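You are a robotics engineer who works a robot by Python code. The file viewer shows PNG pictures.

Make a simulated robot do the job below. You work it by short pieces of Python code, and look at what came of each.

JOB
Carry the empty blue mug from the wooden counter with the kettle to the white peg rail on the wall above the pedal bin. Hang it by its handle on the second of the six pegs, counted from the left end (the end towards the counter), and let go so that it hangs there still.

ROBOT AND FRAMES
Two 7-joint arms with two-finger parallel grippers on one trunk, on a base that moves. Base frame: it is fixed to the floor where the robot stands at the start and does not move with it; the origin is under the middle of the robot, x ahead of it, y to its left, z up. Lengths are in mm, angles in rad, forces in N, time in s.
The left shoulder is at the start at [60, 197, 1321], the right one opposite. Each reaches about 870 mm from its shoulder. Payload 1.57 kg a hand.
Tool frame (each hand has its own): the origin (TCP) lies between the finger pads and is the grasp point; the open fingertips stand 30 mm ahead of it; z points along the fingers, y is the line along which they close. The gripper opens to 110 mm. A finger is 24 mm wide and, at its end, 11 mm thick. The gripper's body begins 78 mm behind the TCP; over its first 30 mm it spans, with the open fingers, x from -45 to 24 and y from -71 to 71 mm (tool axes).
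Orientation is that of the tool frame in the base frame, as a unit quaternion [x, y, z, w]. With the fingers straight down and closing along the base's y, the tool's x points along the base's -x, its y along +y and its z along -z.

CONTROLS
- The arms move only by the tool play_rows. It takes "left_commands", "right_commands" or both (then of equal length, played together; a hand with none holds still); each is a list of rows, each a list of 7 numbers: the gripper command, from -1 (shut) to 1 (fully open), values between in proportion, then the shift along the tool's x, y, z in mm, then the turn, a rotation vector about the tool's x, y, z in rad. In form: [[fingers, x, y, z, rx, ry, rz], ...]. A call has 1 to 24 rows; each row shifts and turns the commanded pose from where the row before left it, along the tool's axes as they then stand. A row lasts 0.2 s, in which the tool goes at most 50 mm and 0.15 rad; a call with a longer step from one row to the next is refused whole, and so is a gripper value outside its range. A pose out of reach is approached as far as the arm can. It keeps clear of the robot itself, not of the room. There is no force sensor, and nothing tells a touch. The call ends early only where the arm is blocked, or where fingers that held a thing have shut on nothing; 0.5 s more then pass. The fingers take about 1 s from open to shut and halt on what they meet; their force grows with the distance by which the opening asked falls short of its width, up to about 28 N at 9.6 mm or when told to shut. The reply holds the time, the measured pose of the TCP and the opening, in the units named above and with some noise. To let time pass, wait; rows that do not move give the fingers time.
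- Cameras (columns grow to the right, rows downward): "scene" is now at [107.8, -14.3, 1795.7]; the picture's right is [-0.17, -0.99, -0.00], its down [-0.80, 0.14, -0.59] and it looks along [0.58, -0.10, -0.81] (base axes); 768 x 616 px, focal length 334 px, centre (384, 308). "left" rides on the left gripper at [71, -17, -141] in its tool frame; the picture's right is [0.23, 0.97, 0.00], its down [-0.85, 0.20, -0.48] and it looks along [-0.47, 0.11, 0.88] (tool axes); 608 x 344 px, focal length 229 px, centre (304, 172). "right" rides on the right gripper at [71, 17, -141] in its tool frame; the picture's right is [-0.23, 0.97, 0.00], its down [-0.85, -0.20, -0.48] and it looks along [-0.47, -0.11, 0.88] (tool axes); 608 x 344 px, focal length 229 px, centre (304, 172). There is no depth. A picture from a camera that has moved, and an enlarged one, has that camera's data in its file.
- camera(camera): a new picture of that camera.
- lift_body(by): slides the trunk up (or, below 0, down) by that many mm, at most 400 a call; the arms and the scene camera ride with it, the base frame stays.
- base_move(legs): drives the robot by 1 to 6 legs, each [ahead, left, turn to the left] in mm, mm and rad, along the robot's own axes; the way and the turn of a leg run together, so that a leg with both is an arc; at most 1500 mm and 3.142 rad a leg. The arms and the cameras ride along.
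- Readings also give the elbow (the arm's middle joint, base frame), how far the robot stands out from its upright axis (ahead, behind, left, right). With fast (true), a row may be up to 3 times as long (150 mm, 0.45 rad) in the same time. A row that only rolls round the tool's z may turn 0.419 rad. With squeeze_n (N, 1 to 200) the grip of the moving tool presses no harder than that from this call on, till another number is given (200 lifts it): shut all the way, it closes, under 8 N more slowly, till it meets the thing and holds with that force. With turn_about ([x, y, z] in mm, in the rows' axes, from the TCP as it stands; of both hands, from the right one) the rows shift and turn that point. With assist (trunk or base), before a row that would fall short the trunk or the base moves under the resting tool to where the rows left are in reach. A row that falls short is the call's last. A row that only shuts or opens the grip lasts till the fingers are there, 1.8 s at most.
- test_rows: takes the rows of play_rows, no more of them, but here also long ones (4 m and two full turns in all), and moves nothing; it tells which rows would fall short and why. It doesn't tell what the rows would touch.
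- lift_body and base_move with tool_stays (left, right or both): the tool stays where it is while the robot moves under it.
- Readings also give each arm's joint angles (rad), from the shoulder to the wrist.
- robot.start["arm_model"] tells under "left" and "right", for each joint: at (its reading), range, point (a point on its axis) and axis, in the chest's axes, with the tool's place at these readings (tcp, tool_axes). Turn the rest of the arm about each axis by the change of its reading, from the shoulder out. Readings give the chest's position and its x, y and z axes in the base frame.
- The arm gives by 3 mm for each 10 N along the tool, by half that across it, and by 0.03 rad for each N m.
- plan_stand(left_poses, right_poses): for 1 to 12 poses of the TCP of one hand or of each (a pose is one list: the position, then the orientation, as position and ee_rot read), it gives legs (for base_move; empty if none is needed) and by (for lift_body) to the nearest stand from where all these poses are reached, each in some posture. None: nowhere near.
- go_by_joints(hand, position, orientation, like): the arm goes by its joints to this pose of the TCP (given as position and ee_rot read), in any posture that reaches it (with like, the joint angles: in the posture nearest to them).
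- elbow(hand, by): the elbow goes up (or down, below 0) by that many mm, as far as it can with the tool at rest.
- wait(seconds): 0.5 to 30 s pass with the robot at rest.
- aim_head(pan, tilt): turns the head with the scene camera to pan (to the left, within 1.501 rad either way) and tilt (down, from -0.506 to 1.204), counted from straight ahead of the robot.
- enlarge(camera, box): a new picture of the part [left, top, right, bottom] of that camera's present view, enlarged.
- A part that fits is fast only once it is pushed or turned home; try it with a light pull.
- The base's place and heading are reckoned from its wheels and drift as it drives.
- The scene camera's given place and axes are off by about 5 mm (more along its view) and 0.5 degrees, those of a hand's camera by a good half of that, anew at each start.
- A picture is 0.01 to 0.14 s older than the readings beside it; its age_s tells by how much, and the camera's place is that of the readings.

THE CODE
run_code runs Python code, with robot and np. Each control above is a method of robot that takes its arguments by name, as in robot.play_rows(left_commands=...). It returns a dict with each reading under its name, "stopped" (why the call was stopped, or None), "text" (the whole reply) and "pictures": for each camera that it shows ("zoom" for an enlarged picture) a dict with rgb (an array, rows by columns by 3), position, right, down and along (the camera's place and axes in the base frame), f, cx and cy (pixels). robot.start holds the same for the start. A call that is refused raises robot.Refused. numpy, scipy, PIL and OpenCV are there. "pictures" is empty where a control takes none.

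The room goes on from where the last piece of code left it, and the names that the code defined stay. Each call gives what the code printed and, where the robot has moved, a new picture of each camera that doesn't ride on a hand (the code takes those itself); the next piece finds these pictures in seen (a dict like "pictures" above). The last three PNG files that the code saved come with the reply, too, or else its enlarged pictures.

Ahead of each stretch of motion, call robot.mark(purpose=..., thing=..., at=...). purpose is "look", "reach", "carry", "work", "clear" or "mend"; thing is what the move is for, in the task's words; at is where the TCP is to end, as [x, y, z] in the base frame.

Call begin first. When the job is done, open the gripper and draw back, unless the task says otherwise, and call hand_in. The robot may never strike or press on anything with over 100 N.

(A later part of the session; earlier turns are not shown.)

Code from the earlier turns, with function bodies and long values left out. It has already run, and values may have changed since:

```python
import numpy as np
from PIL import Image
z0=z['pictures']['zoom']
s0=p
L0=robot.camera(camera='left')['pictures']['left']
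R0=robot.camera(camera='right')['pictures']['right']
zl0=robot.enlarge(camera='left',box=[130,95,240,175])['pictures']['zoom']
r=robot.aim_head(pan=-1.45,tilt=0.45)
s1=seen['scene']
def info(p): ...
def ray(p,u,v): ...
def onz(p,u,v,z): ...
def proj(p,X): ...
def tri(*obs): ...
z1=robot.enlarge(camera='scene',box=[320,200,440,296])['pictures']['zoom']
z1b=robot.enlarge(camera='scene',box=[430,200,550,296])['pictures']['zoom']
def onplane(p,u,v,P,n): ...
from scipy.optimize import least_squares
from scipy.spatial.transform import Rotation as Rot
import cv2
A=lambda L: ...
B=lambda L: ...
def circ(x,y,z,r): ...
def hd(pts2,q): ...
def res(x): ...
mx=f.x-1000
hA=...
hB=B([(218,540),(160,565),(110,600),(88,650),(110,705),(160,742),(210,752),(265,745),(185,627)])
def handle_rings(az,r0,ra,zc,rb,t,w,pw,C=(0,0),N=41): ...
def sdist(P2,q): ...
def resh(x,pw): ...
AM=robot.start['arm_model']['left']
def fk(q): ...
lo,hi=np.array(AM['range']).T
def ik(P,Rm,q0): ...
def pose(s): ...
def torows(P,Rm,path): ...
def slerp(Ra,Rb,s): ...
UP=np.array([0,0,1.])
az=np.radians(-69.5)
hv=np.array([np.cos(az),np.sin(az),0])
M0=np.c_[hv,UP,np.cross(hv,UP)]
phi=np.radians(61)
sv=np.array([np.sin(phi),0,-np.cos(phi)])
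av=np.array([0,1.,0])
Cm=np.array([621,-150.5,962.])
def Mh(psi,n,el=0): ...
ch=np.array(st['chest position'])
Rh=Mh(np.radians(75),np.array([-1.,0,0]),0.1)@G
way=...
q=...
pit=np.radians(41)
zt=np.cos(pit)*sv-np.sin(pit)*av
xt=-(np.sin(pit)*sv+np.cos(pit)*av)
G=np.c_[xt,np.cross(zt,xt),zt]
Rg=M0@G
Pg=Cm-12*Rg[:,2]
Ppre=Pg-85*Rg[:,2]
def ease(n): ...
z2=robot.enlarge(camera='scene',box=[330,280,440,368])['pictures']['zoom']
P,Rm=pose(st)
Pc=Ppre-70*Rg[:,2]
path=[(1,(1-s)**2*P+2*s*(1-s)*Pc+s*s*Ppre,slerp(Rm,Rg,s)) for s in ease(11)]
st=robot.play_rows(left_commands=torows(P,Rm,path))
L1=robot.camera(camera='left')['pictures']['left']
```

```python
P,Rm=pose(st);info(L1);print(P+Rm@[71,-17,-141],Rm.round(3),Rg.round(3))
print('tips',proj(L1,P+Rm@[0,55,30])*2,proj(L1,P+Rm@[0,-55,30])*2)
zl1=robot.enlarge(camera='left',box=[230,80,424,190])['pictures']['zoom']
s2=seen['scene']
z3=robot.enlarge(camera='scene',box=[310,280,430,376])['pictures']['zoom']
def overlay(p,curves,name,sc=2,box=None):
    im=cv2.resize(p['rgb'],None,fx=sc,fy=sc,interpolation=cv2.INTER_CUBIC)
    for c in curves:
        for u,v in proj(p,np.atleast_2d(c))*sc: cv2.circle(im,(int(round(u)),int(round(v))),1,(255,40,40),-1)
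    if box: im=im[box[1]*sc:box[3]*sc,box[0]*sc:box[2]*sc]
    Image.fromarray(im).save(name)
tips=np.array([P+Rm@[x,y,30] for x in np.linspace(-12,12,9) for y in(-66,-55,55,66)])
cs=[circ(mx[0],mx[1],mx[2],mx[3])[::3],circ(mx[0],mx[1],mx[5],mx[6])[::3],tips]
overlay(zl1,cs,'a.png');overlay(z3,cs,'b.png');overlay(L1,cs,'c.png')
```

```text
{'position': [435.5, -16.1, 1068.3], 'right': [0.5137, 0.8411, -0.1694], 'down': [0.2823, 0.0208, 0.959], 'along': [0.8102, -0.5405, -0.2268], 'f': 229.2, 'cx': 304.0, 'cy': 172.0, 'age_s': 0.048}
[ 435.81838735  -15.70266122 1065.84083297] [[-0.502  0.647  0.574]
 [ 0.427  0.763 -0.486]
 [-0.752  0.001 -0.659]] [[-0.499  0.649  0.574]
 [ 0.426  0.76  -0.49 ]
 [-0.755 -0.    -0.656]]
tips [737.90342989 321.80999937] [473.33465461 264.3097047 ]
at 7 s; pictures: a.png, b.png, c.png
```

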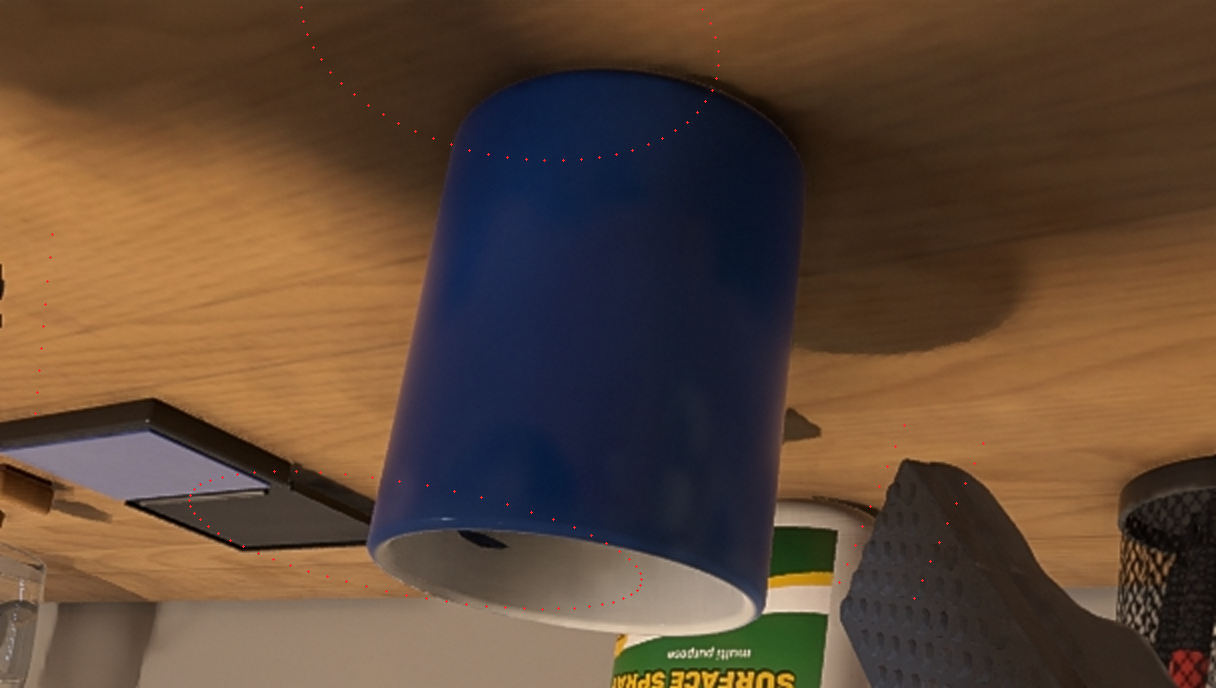

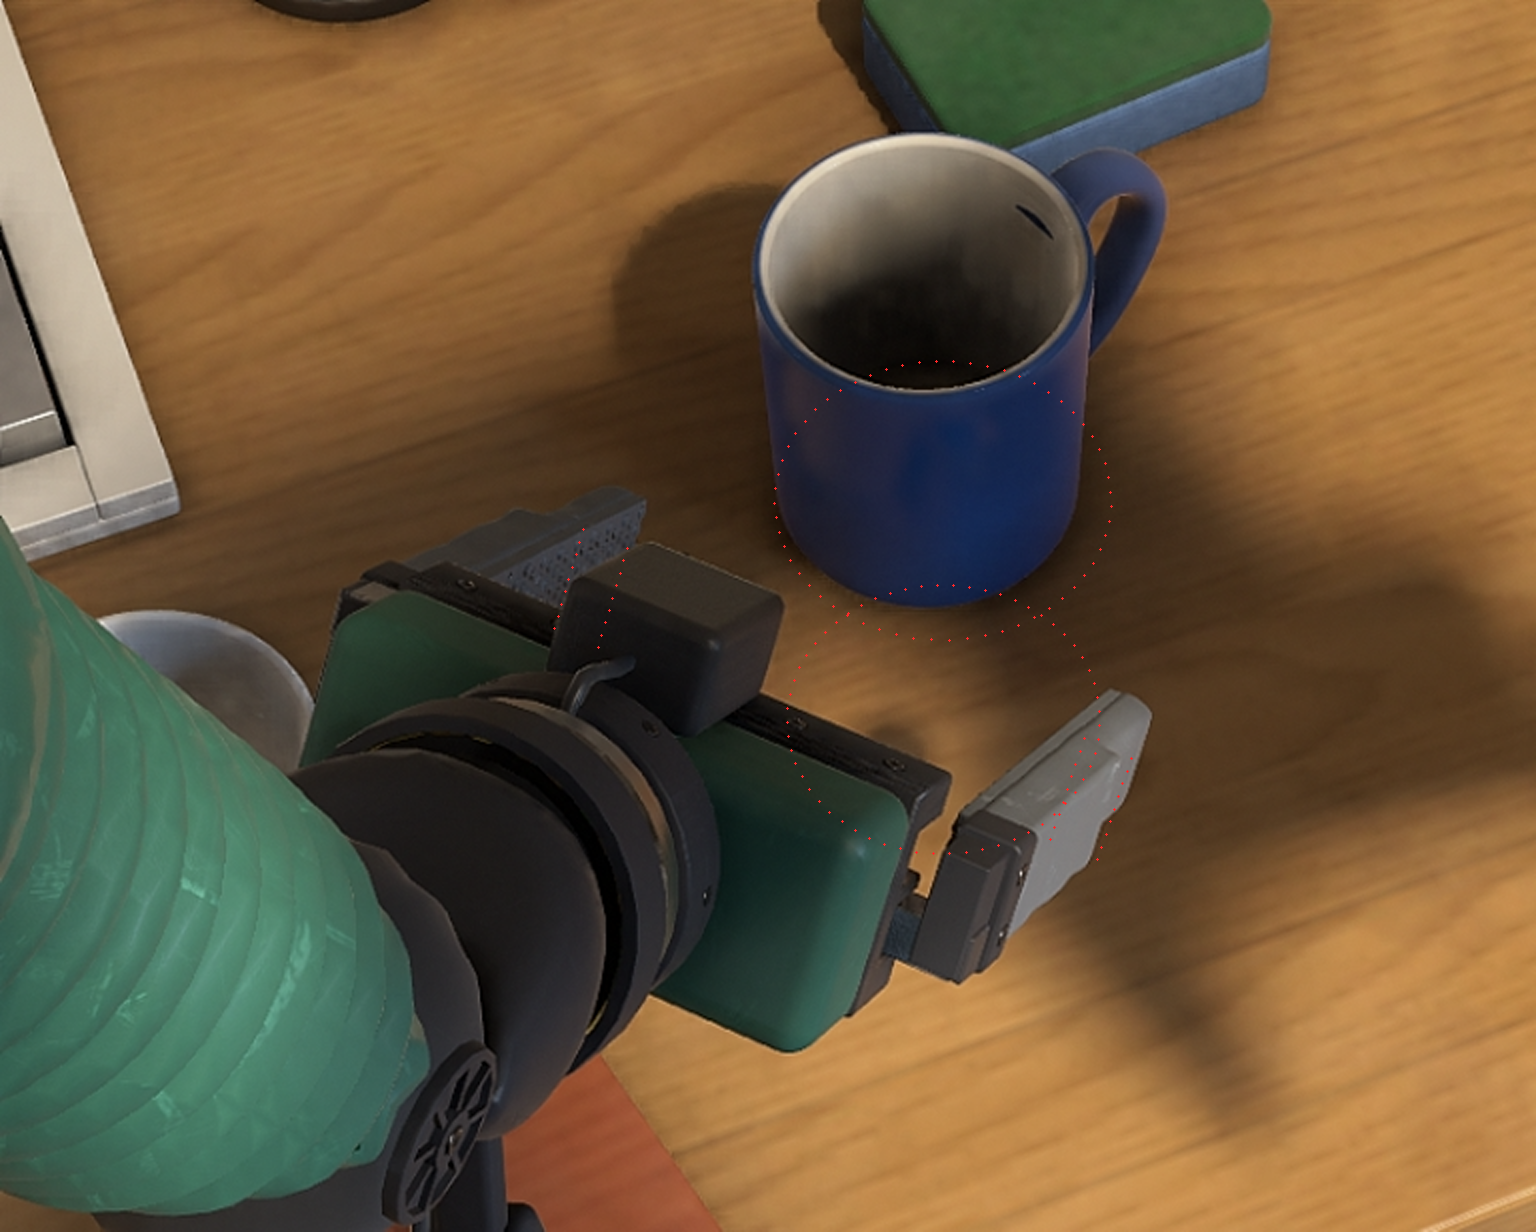

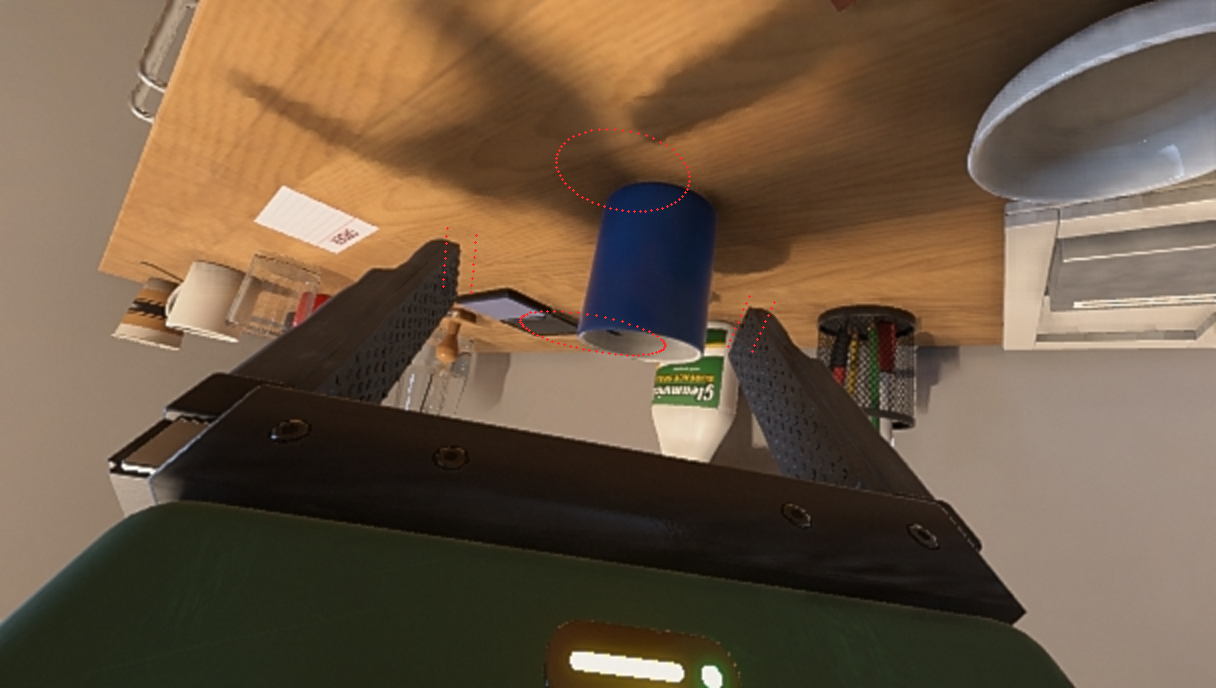

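```python
info(z2);info(z3)
overlay(z2,cs[:2],'a.png',1)
z4=robot.enlarge(camera='scene',box=[330,280,440,368])['pictures']['zoom']
overlay(z4,cs[:2],'b.png',1)
H=lambda L:np.array(L)/2
rimA=H([(762,265),(778,205),(825,160),(880,138),(920,134),(985,145),(1045,180),(1080,225),(1088,270),(1070,325),(1010,372),(930,392),(850,378),(785,330)])
silA=H([(754,280),(765,400),(778,510),(810,565),(870,597),(930,606),(1000,590),(1055,548),(1079,490),(1085,400)])
rimB=H([(375,552),(400,535),(460,528),(540,533),(620,546),(700,570),(755,600),(745,624),(680,635),(590,632),(500,614),(420,585)])
silB=H([(372,525),(410,340),(450,155),(490,98),(540,76),(610,69),(700,82),(770,120),(804,175),(790,350),(769,580)])
def res(x):
    cx,cy,zt,rr,R,zb,Rb,du,dv=x;o=[]
    for p,rim,sil,off in[(z3,rimA,silA,np.array([du,dv])),(zl1,rimB,silB,0)]:
        o+=list(hd(proj(p,circ(cx,cy,zt,rr))+off,rim))
        o+=list(hd(proj(p,np.r_[circ(cx,cy,zt-2,R),circ(cx,cy,zb+7,Rb),circ(cx,cy,zb+3,Rb-1),circ(cx,cy,zb,Rb-5)])+off,sil))
    return np.r_[o,du/25,dv/25]
f=least_squares(lambda x:res(x-1000),np.array([675,-160,1010,37,39,915,38,0,0])+1000,diff_step=1e-4);print((f.x-1000).round(1),np.abs(f.fun).max())
m2=f.x-1000
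for zz in [992,996,1000]:
    print(zz,onz(z3,1035/2-m2[7],222/2-m2[8],zz)-[m2[0],m2[1],0],onz(zl1,483/2,540/2,zz)-[m2[0],m2[1],0])
```

```text
{'position': [106.4, -20.1, 1795.5], 'right': [-0.2469, -0.969, -0.0003], 'down': [-0.7847, 0.2002, -0.5867], 'along': [0.5686, -0.1446, -0.8098], 'f': 2329.3, 'cx': 377.0, 'cy': 196.3, 'age_s': 0.034}
{'position': [106.9, -20.7, 1795.5], 'right': [-0.2469, -0.969, -0.0006], 'down': [-0.7849, 0.2003, -0.5864], 'along': [0.5684, -0.1443, -0.81], 'f': 2135.2, 'cx': 473.6, 'cy': 180.0, 'age_s': 0.039}
[ 676.6 -153.4 1002.6   37.5   39.4  907.8   37.9   13.4  -30.5] 2.0149572703315086
992 [ 12.23609121 -29.89856401 992.        ] [  3.44711209 -22.76429159 992.        ]
996 [  9.33902992 -29.08932618 996.        ] [ -9.37376383 -14.37522851 996.        ]
1000 [   6.44196863  -28.28008834 1000.        ] [ -22.19463975   -5.98616544 1000.        ]
at 7 s; pictures: a.png, b.png
```

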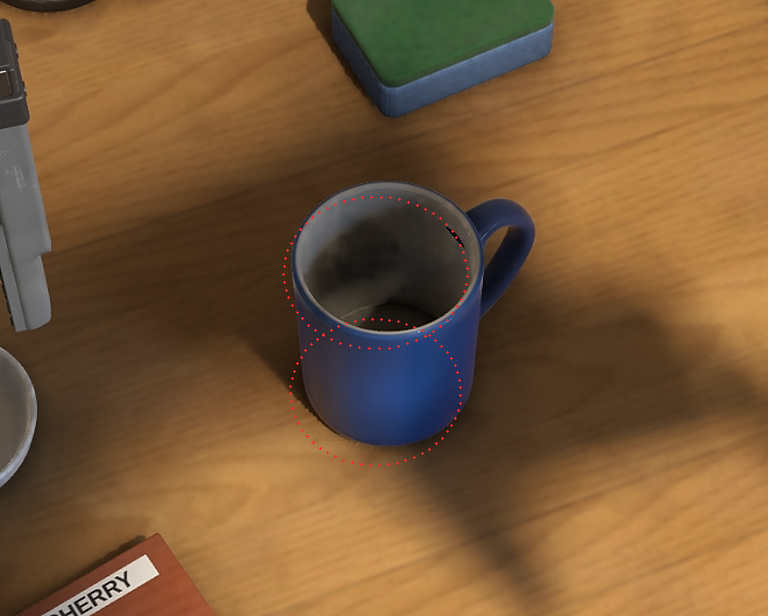

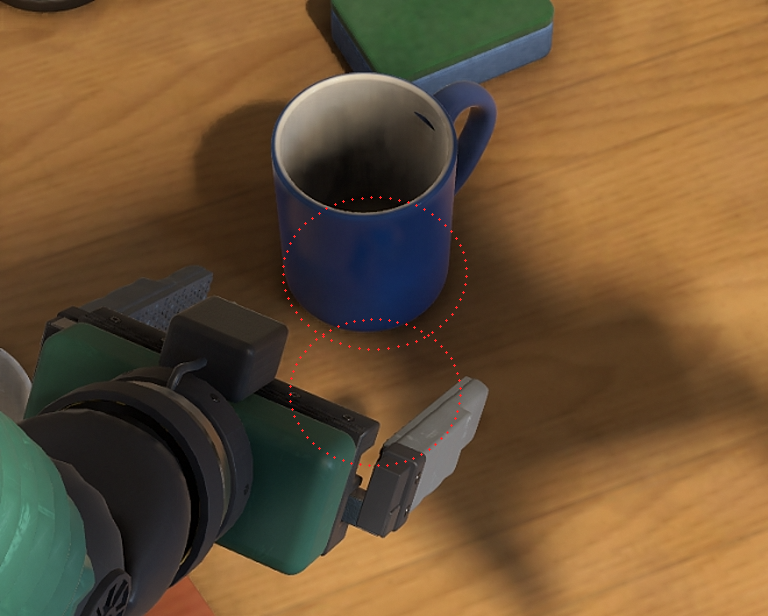

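```python
az=np.radians(-66.5)
hv=np.array([np.cos(az),np.sin(az),0]);M0=np.c_[hv,UP,np.cross(hv,UP)]
Rg=M0@G;Cm=np.array([679.5,-153,957.]);Pg=Cm-11*Rg[:,2]
robot.mark(purpose='reach',thing='blue mug',at=Pg.round().tolist())
P,Rm=pose(st)
Pc=Pg-85*Rg[:,2]
path=[(1,(1-s)**2*P+2*s*(1-s)*Pc+s*s*Pg,slerp(Rm,Rg,min(1,1.5*s))) for s in ease(8)]
st=robot.play_rows(left_commands=torows(P,Rm,path));print(st['stopped'],st['left_position'],Pg)
P,Rm=pose(st)
L2=robot.camera(camera='left')['pictures']['left']
z5=robot.enlarge(camera='scene',box=[330,270,440,358])['pictures']['zoom']
tips=np.array([P+Rm@[x,y,30] for x in np.linspace(-12,12,9) for y in(-66,-55,55,66)])
cs=[circ(Cm[0],Cm[1],1003,37.5)[::3],circ(Cm[0],Cm[1],909,37.5)[::3],tips]
overlay(L2,cs,'a.png');overlay(z5,cs,'b.png',1)
```

```text
None [674.0, -149.6, 965.0] [ 672.91373497 -147.94618109  964.21664932]
at 9 s; pictures: scene, a.png, b.png
```

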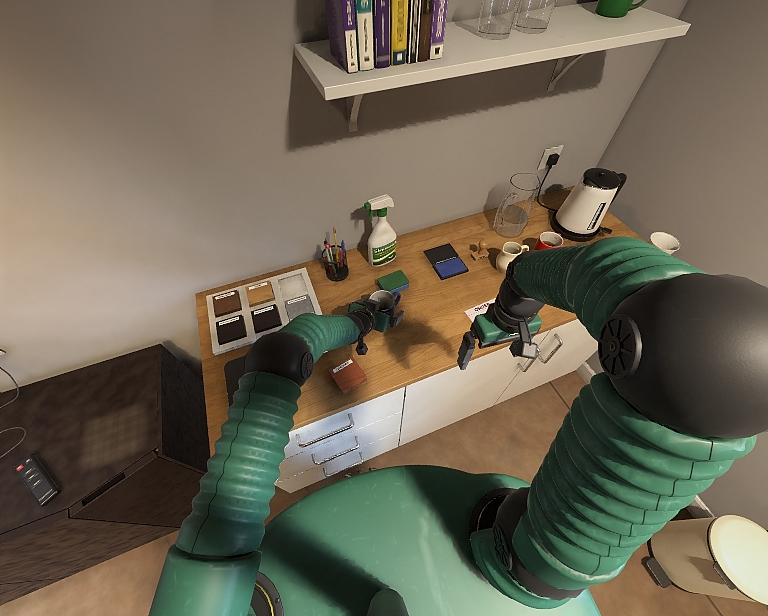

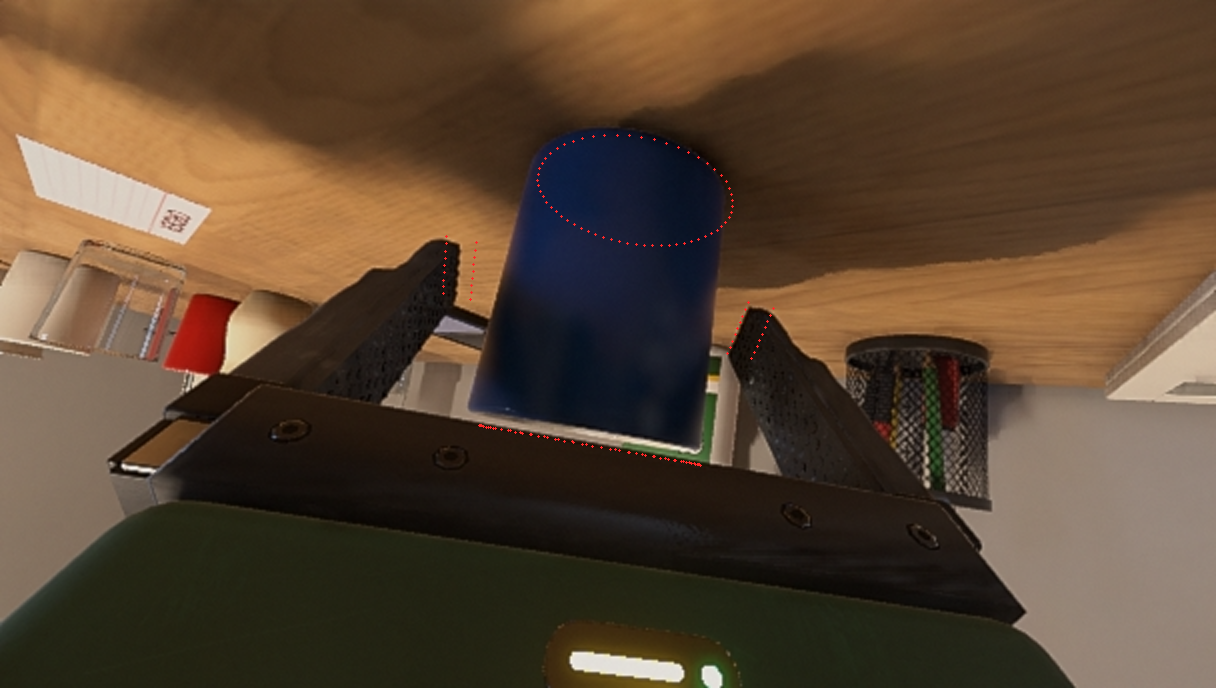

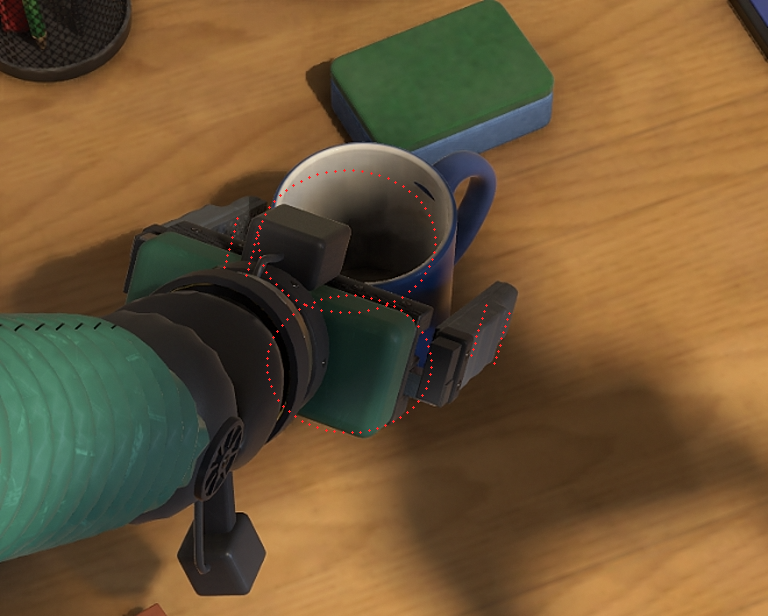

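```python
st=robot.play_rows(left_commands=[[-1,0,0,0,0,0,0]]);print(st['stopped'],st['left_position'],st['left_width'])
L3=robot.camera(camera='left')['pictures']['left']
z6=robot.enlarge(camera='scene',box=[330,270,440,358])['pictures']['zoom']
Pgr,Rgr=pose(st)
Image.fromarray(z6['rgb']).save('b.png');Image.fromarray(L3['rgb']).save('a.png')
# carry path: straight up first, then round into the hanging attitude ahead of the chest
Rh=Mh(np.radians(75),np.array([-1.,0,0]),0.1)@G
Pe=np.array([470,10,1620.])
def bez(Ps,s):
    Ps=[np.array(p,float) for p in Ps]
    while len(Ps)>1: Ps=[(1-s)*a+s*b for a,b in zip(Ps,Ps[1:])]
    return Ps[0]
def sm(x): x=np.clip(x,0,1);return 3*x*x-2*x**3
path=[(-1,bez([Pgr,Pgr+[0,0,200],[490,0,1350],Pe],s),slerp(Rgr,Rh,np.clip((s-.08)/.92,0,1))) for s in ease(24)]
rows=torows(Pgr,Rgr,path);ra=np.array(rows)
print(np.linalg.norm(ra[:,1:4],axis=1).max(),np.linalg.norm(ra[:,4:],axis=1).max())
print(robot.test_rows(left_commands=rows)['text'])
print(st['text'])
print('shelf',tri((s0,737,33),(s1,141,254)))
```

```text
None [673.9, -149.9, 965.2] 76.8
40.70722651594407 0.08025424430345111
every row is in reach
clock: 10.2
left_position: [673.9, -149.9, 965.2]
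left_ee_rot: [0.293, 0.86, -0.136, 0.394]
left_width: 76.8
left_joint angles: [-0.365, 1.347, 0.168, 1.178, -0.38, -0.225, 0.082]
left_elbow: [347.0, 80.2, 1355.9]
right_position: [365.0, -311.7, 1177.4]
right_ee_rot: [-0.001, 1.0, 0.001, -0.001]
right_width: 110.0
right_joint angles: [0.12, 0.161, -0.253, 2.224, 0.059, 0.763, -0.414]
right_elbow: [141.2, -217.4, 1622.5]
left joints allow a turn about the tool's z of: [0.524, -4.887]
trunk travel left (down, up): [-816.0, 174.0]
robot x, y, heading: [3.6, -0.9, -0.001]
stands out: [728.0, 290.0, 282.0, 383.0]
chest position: [4.0, -3.0, 1318.7]
chest axes: [[1.0, 0.0, -0.0026], [0.0, 1.0, 0.0015], [0.0026, -0.0015, 1.0]]
head pan, tilt: [-0.25, 0.942]
shelf (array([ 1025.8862013 , -1113.45852955,  1506.01260102]), [9.2, 9.2])
at 10 s; pictures: scene, b.png, a.png
```

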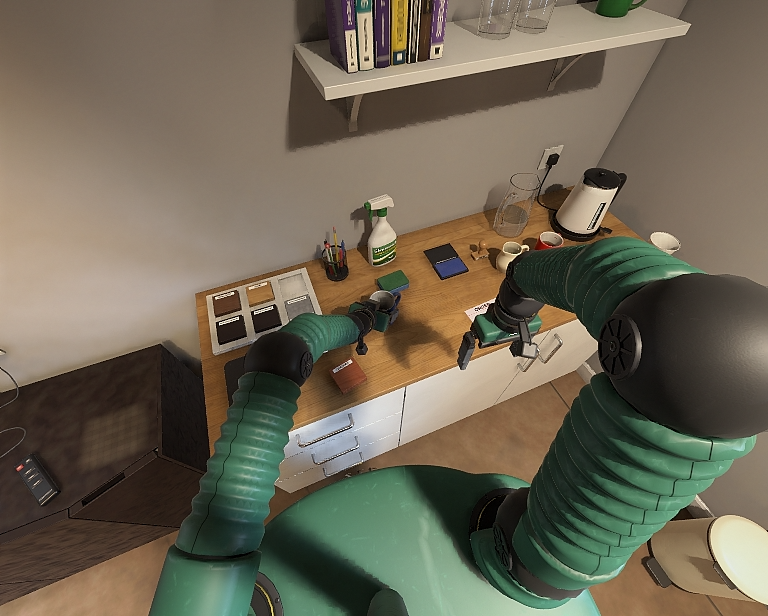

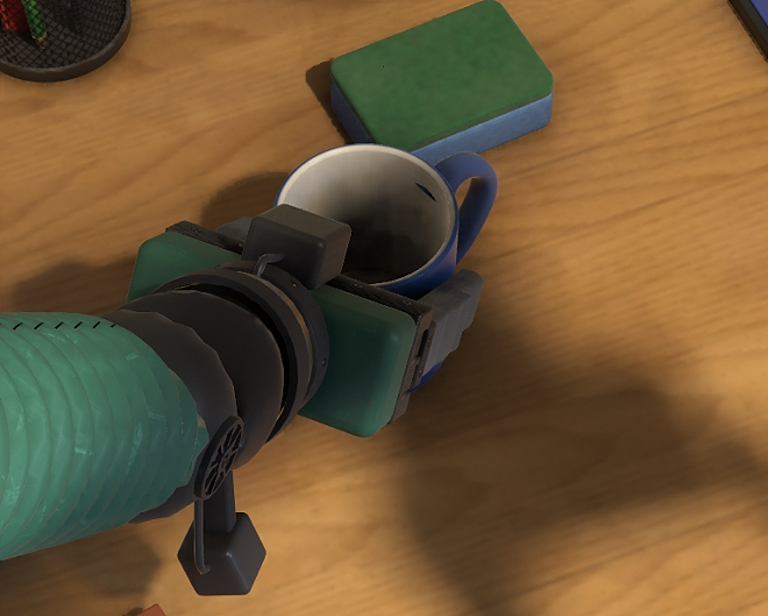

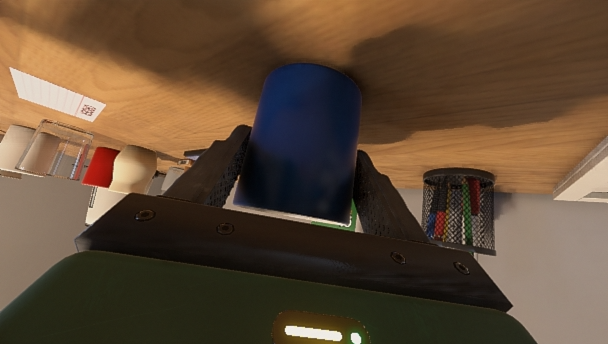

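```python
Pe=np.array([450,0,1455.])
path=[(-1,bez([Pgr,Pgr+[0,0,170],[490,-20,1280],Pe],s),slerp(Rgr,Rh,np.clip((s-.08)/.92,0,1))) for s in ease(21)]
rows=torows(Pgr,Rgr,path);ra=np.array(rows)
print(np.linalg.norm(ra[:,1:4],axis=1).max(),np.linalg.norm(ra[:,4:],axis=1).max())
t=robot.test_rows(left_commands=rows)['text'];print(t)
if t.startswith('every row'):
    robot.mark(purpose='carry',thing='blue mug',at=Pe.tolist())
    st=robot.play_rows(left_commands=rows);print(st['text'])
    L4=robot.camera(camera='left')['pictures']['left'];Image.fromarray(L4['rgb']).save('a.png')
    if st['stopped'] is None and st['left_width']>70:
        robot.mark(purpose='look',thing='floor on the way to the peg rail',at=Pe.tolist())
        st=robot.aim_head(pan=-1.5,tilt=1.0)
```

```text
38.038538096383235 0.09182453212023713
every row is in reach
clock: 15.6
left_position: [449.4, 0.3, 1456.3]
left_ee_rot: [-0.118, -0.523, 0.65, -0.539]
left_width: 76.8
left_joint angles: [0.942, 0.461, 1.042, 2.407, -1.112, -1.44, 0.897]
left_elbow: [175.5, 302.5, 1590.6]
right_position: [365.7, -310.4, 1177.2]
right_ee_rot: [-0.001, 1.0, 0.001, -0.001]
right_width: 110.0
right_joint angles: [0.12, 0.164, -0.253, 2.22, 0.061, 0.764, -0.415]
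right_elbow: [142.0, -214.4, 1623.3]
left joints allow a turn about the tool's z of: [4.014, -2.269]
trunk travel left (down, up): [-816.0, 174.0]
robot x, y, heading: [3.6, -0.9, -0.001]
stands out: [507.0, 289.0, 368.0, 382.0]
chest position: [2.8, 0.1, 1320.6]
chest axes: [[1.0, 0.0, -0.002], [0.0, 1.0, 0.0002], [0.002, -0.0002, 1.0]]
head pan, tilt: [-0.25, 0.942]
at 17 s; pictures: scene, a.png
```

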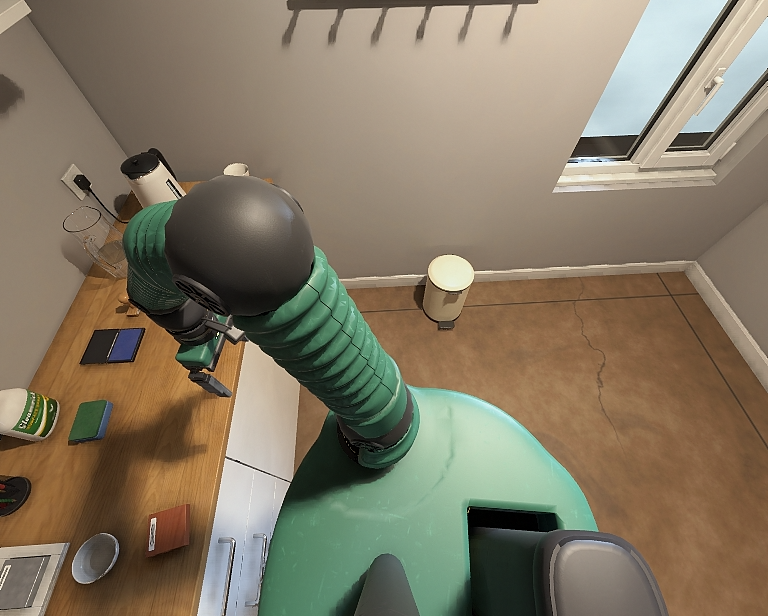

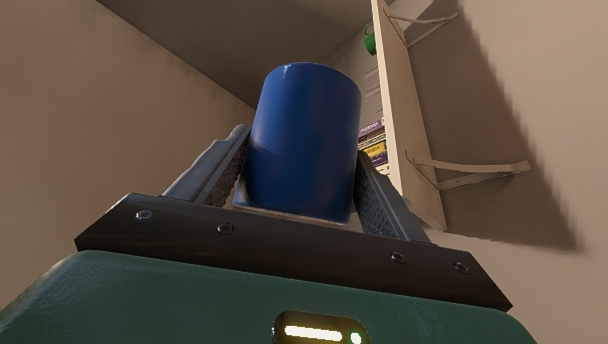

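```python
def leg(a,b):
    dth=b[2]-a[2];d=np.array(b[:2])-a[:2];m=a[2]+dth/2
    k=1 if abs(dth)<1e-6 else (dth/2)/np.sin(dth/2)
    return [float(k*(np.cos(m)*d[0]+np.sin(m)*d[1])),float(k*(-np.sin(m)*d[0]+np.cos(m)*d[1])),float(dth)]
b0=np.array(st['robot x, y, heading']);b1=np.array([-55,-380,-0.8]);b2=np.array([130,-705,-1.436])
legs=[leg(b0,b1),leg(b1,b2)];print(legs)
robot.mark(purpose='carry',thing='blue mug',at=[190,-1147,1455])
st=robot.base_move(legs=legs);print(st['stopped'],st['robot x, y, heading'])
if st['stopped'] is None:
    st=robot.aim_head(pan=0,tilt=0.35);print(st['text'])
```

```text
[[96.38373435122995, -382.02845155927315, -0.799], [379.5476229607641, 24.587781835204872, -0.6359999999999999]]
None [143.5, -705.1, -1.406]
clock: 24.1
left_position: [215.8, -1148.8, 1454.4]
left_ee_rot: [-0.426, -0.323, 0.845, 0.007]
left_width: 76.8
left_joint angles: [0.939, 0.468, 1.042, 2.41, -1.108, -1.443, 0.89]
left_elbow: [472.5, -829.4, 1588.4]
right_position: [-103.7, -1118.0, 1177.6]
right_ee_rot: [0.645, 0.764, 0.001, -0.001]
right_width: 110.0
right_joint angles: [0.12, 0.164, -0.253, 2.22, 0.061, 0.764, -0.415]
right_elbow: [-47.5, -887.2, 1621.9]
trunk travel left (down, up): [-815.0, 175.0]
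robot x, y, heading: [143.4, -704.7, -1.404]
stands out: [506.0, 328.0, 369.0, 382.0]
chest position: [140.9, -708.6, 1319.5]
chest axes: [[0.168, -0.9858, -0.002], [0.9858, 0.168, 0.0002], [0.0002, -0.002, 1.0]]
head pan, tilt: [0.002, 0.351]
at 24 s; pictures: scene
```

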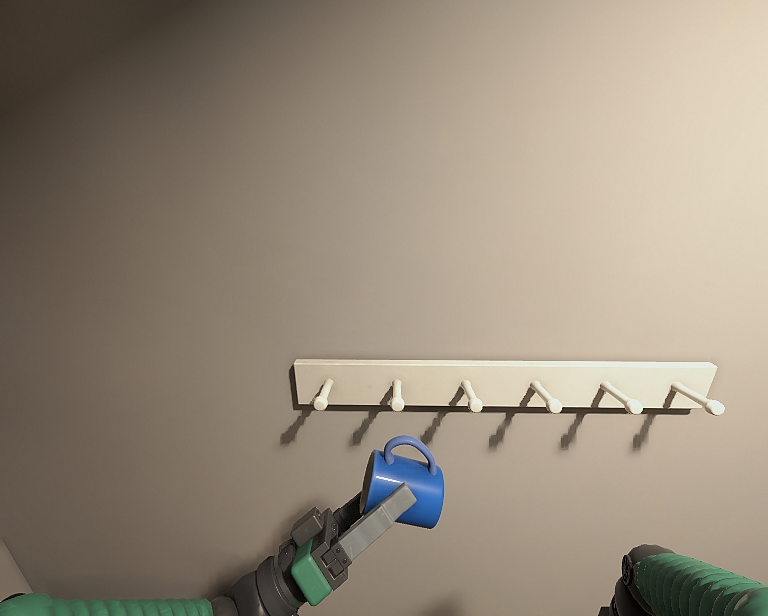

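```python
sA=seen['scene'];stA=st;info(sA)
zA=robot.enlarge(camera='scene',box=[300,340,500,500])['pictures']['zoom']
zAp=robot.enlarge(camera='scene',box=[358,356,438,420])['pictures']['zoom']
zAm=robot.enlarge(camera='scene',box=[335,425,475,537])['pictures']['zoom']
zAr=robot.enlarge(camera='scene',box=[580,330,740,458])['pictures']['zoom']
LA=robot.camera(camera='left')['pictures']['left']
Image.fromarray(np.hstack([zAp['rgb'],zAm['rgb']])).save('a.png');Image.fromarray(np.hstack([zA['rgb'],zAr['rgb']])).save('b.png');overlay(LA,[],'c.png')
```

```text
{'position': [162.1, -834.1, 1847.3], 'right': [-0.9855, -0.1696, -0.0002], 'down': [-0.0584, 0.3401, -0.9386], 'along': [0.1592, -0.925, -0.3451], 'f': 333.6, 'cx': 384.0, 'cy': 308.0, 'age_s': 0.03}
at 24 s; pictures: a.png, b.png, c.png
```

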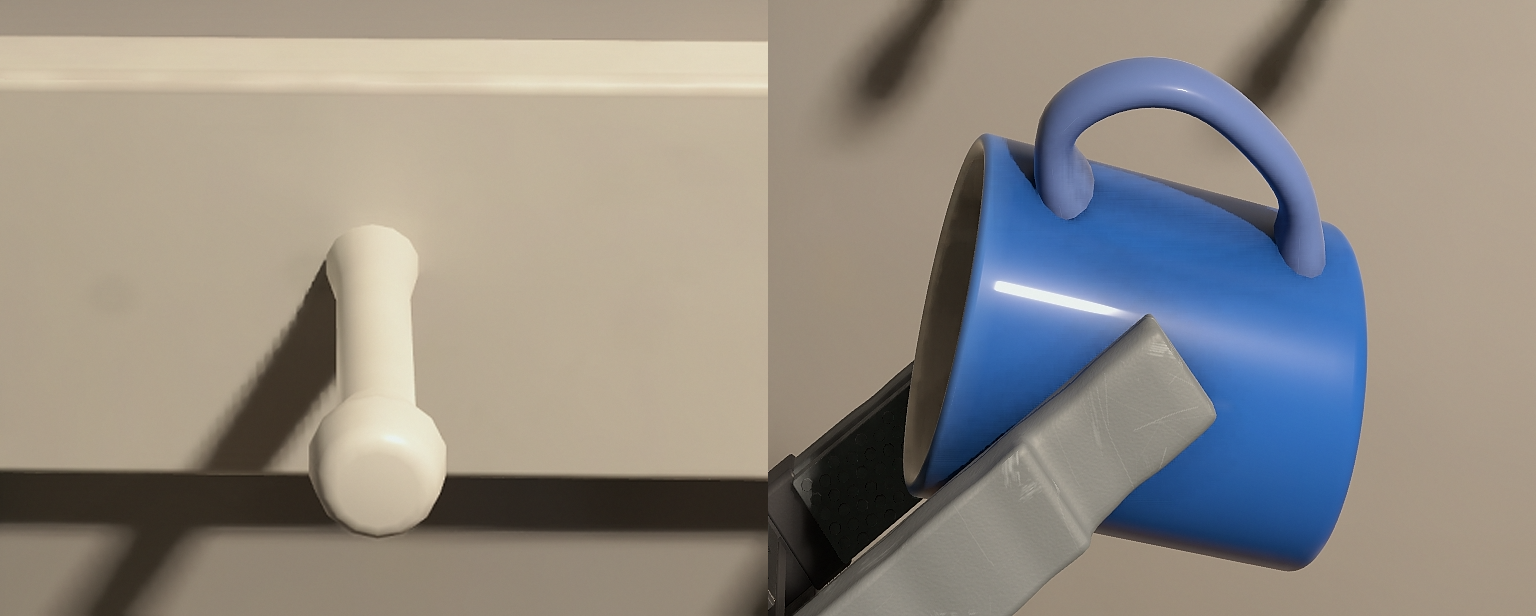

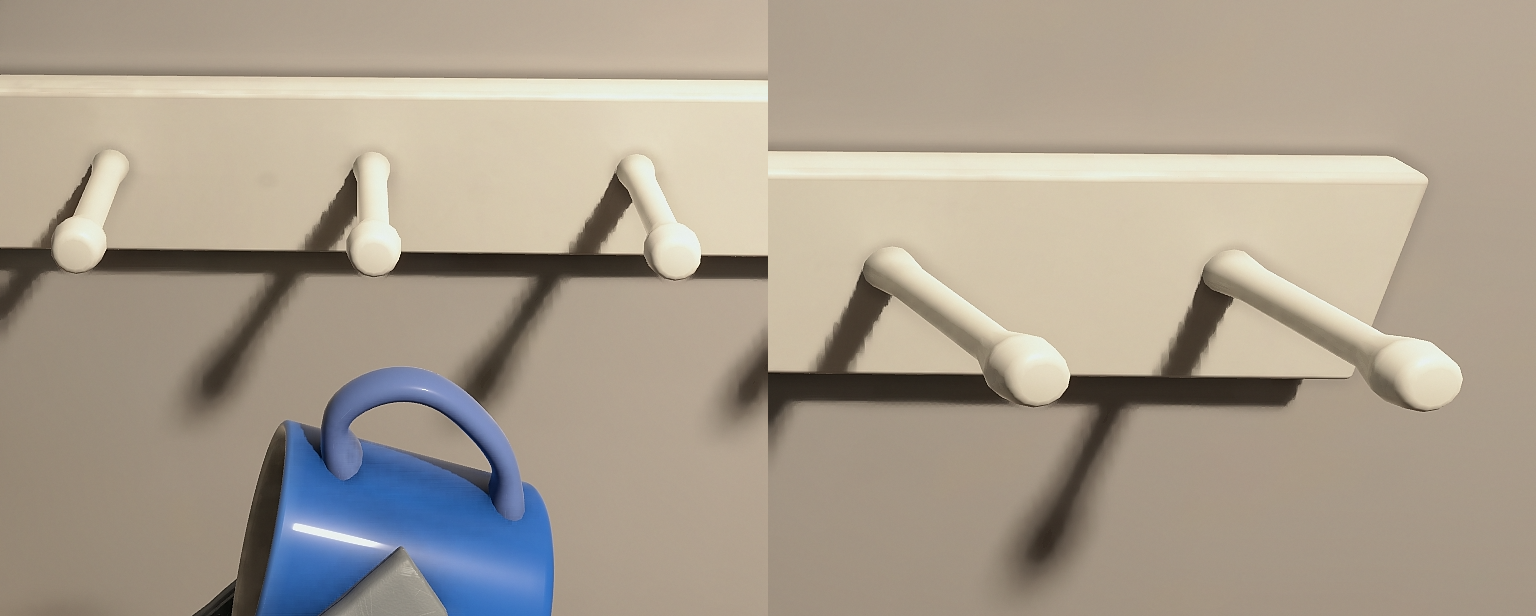

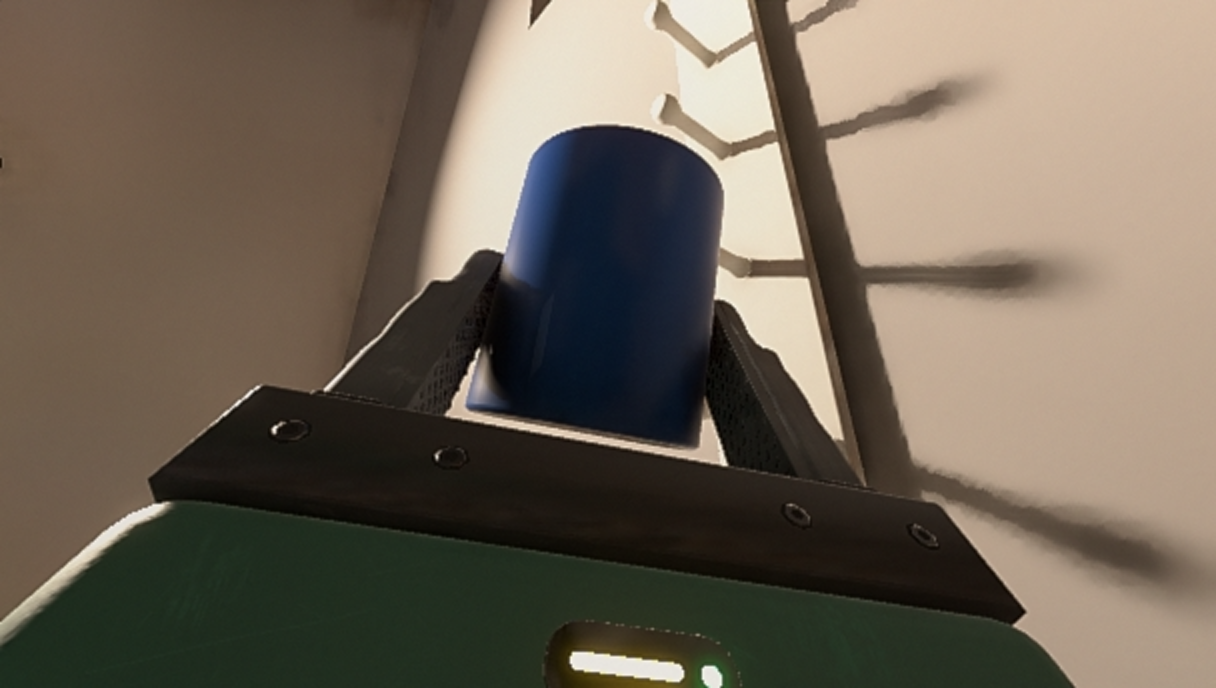

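```python
def pl(p,a,b):
    n=np.cross(ray(p,*a)[1],ray(p,*b)[1]);return n/np.linalg.norm(n)
Ns=np.array([pl(zA,(111,165),(77,252)),pl(zAp,(372,264),(379,483)),pl(zA,(635,169),(676,258)),pl(zAr,(887-768,267),(1037-768,378)),pl(zAr,(1228-768,270),(1428-768,383))])
d=np.linalg.svd(Ns)[2][-1];d*=np.sign(d[1]);print('peg dir',d,np.degrees(np.arcsin(d[2])),np.arctan2(-d[0],d[1]),Ns@d)
n=pl(sA,(294,364),(717,367));t=np.cross(n,UP);print('rail dir',t/np.linalg.norm(t))
print(tri((zAp,379,483),(z1,383,281)),tri((zAp,372,264),(z1,383,260)))
print(tri((zA,672,250),(LA,666/2,109/2)),tri((zAp,372,264),(LA,742/2,267/2)))
```

```text
peg dir [-0.14772871  0.98287279  0.11016943] 6.325082685845853 0.14918625115925002 [ 0.00260164 -0.00133455 -0.00330171  0.00402961 -0.00094852]
rail dir [ 0.98785387  0.15538577 -0.        ]
(array([  208.72890488, -1272.84403047,  1520.36380969]), [7.2, 7.2]) (array([  219.36226128, -1348.31135583,  1512.80535262]), [7.9, 7.9])
(array([   65.06968467, -1271.98872949,  1500.08459776]), [43.2, 43.2]) (array([  180.02556347, -1316.75089072,  1500.28427064]), [52.4, 52.4])
at 24 s; pictures: none, as the robot has not moved
```

```python
robot.mark(purpose='carry',thing='blue mug',at=st['left_position'])
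st=robot.lift_body(by=-280,tool_stays='left');print(st['text'])
stB=st
sB=robot.camera(camera='scene')['pictures']['scene'];info(sB)
u,v=proj(sB,[208,-1273,1500]);u=int(u);v=int(v);print(u,v)
zBm=robot.enlarge(camera='scene',box=[u-100,v-40,u+100,v+120])['pictures']['zoom']
overlay(zBm,[],'a.png')
```

```text
clock: 26.5
left_position: [215.3, -1147.8, 1456.0]
left_ee_rot: [-0.426, -0.323, 0.845, 0.007]
left_width: 76.8
left_joint angles: [1.213, -0.164, 1.14, 2.264, -0.866, -1.611, 1.557]
left_elbow: [301.2, -756.1, 1504.0]
left hand out of reach, approached as far as the arm can: row 1
right_position: [-104.9, -1116.9, 1052.3]
right_ee_rot: [0.645, 0.764, 0.001, -0.001]
right_width: 110.0
right_joint angles: [0.113, 0.162, -0.26, 2.218, 0.061, 0.768, -0.415]
right_elbow: [-49.0, -883.1, 1494.6]
trunk travel left (down, up): [-689.0, 301.0]
robot x, y, heading: [143.4, -704.7, -1.404]
stands out: [507.0, 328.0, 302.0, 382.0]
chest position: [139.7, -708.1, 1192.7]
chest axes: [[0.168, -0.9858, -0.0018], [0.9858, 0.168, 0.0007], [-0.0004, -0.0019, 1.0]]
head pan, tilt: [0.002, 0.351]
{'position': [161.1, -833.6, 1721.0], 'right': [-0.9855, -0.1697, -0.0007], 'down': [-0.0579, 0.34, -0.9386], 'along': [0.1595, -0.925, -0.3449], 'f': 333.6, 'cx': 384.0, 'cy': 308.0, 'age_s': 0.031}
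403 345
at 26 s; pictures: scene, a.png
```

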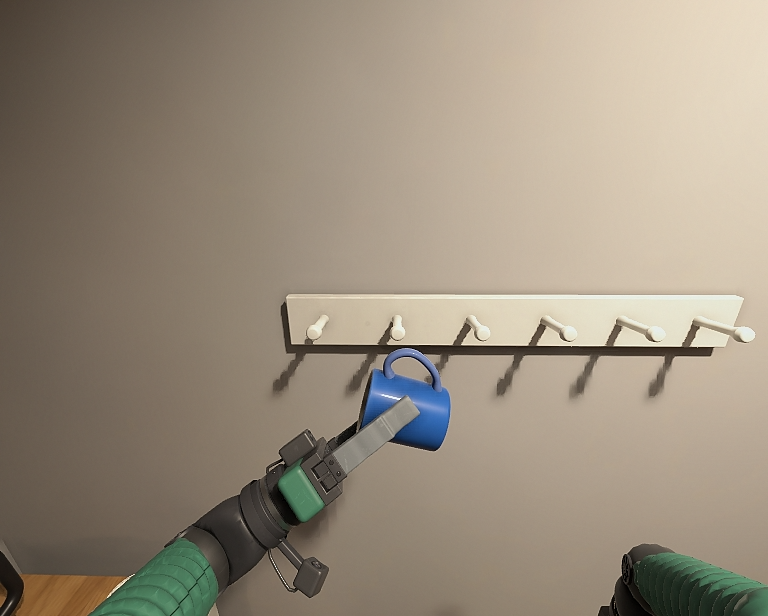

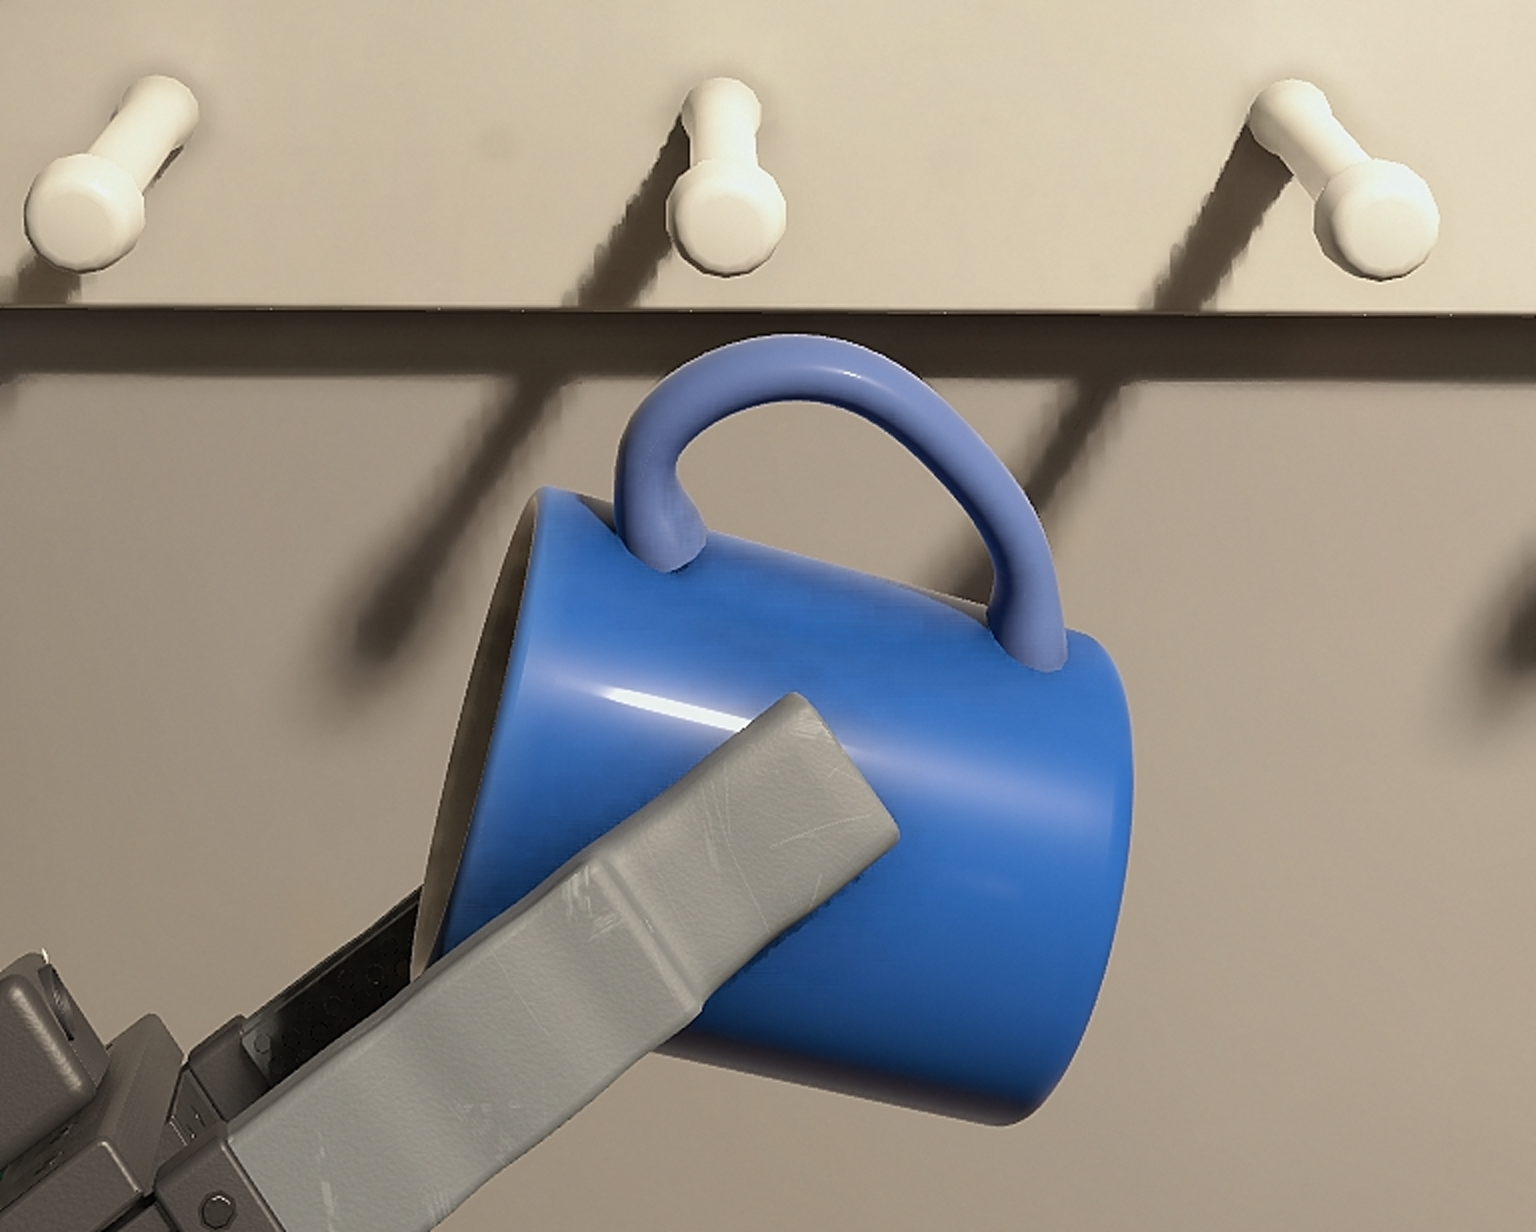

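```python
zBp=robot.enlarge(camera='scene',box=[358,290,438,354])['pictures']['zoom']
zBh=robot.enlarge(camera='scene',box=[335,342,475,454])['pictures']['zoom']
zBr=robot.enlarge(camera='scene',box=[680,290,760,354])['pictures']['zoom']
zLB=robot.enlarge(camera='left',box=[240,0,530,164])['pictures']['zoom']
for p in [zAp,zAm,zBp,zBh]:info(p)
def grid(p,box,sc,step=20):
    im=cv2.resize(p['rgb'][box[1]:box[3],box[0]:box[2]],None,fx=sc,fy=sc,interpolation=cv2.INTER_CUBIC)
    return im
Image.fromarray(np.hstack([grid(zAp,(280,200,480,560),3),grid(zBp,(280,200,480,560),3)])).save('a.png')
Image.fromarray(np.hstack([zBh['rgb'],zBr['rgb']])).save('b.png');overlay(zLB,[],'c.png')
```

```text
{'position': [162.1, -834.1, 1847.3], 'right': [-0.9855, -0.1696, -0.0002], 'down': [-0.0584, 0.3401, -0.9386], 'along': [0.1592, -0.925, -0.3451], 'f': 3202.8, 'cx': 249.6, 'cy': -460.0, 'age_s': 0.03}
{'position': [162.1, -834.1, 1847.3], 'right': [-0.9855, -0.1696, -0.0002], 'down': [-0.0584, 0.3401, -0.9386], 'along': [0.1592, -0.925, -0.3451], 'f': 1830.2, 'cx': 268.8, 'cy': -641.0, 'age_s': 0.03}
{'position': [161.1, -833.6, 1721.0], 'right': [-0.9855, -0.1697, -0.0007], 'down': [-0.0579, 0.34, -0.9386], 'along': [0.1595, -0.925, -0.3449], 'f': 3202.8, 'cx': 249.6, 'cy': 173.6, 'age_s': 0.031}
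{'position': [161.1, -833.6, 1721.0], 'right': [-0.9855, -0.1697, -0.0007], 'down': [-0.0579, 0.34, -0.9386], 'along': [0.1595, -0.925, -0.3449], 'f': 1830.2, 'cx': 268.8, 'cy': -185.7, 'age_s': 0.031}
at 26 s; pictures: a.png, b.png, c.png
```

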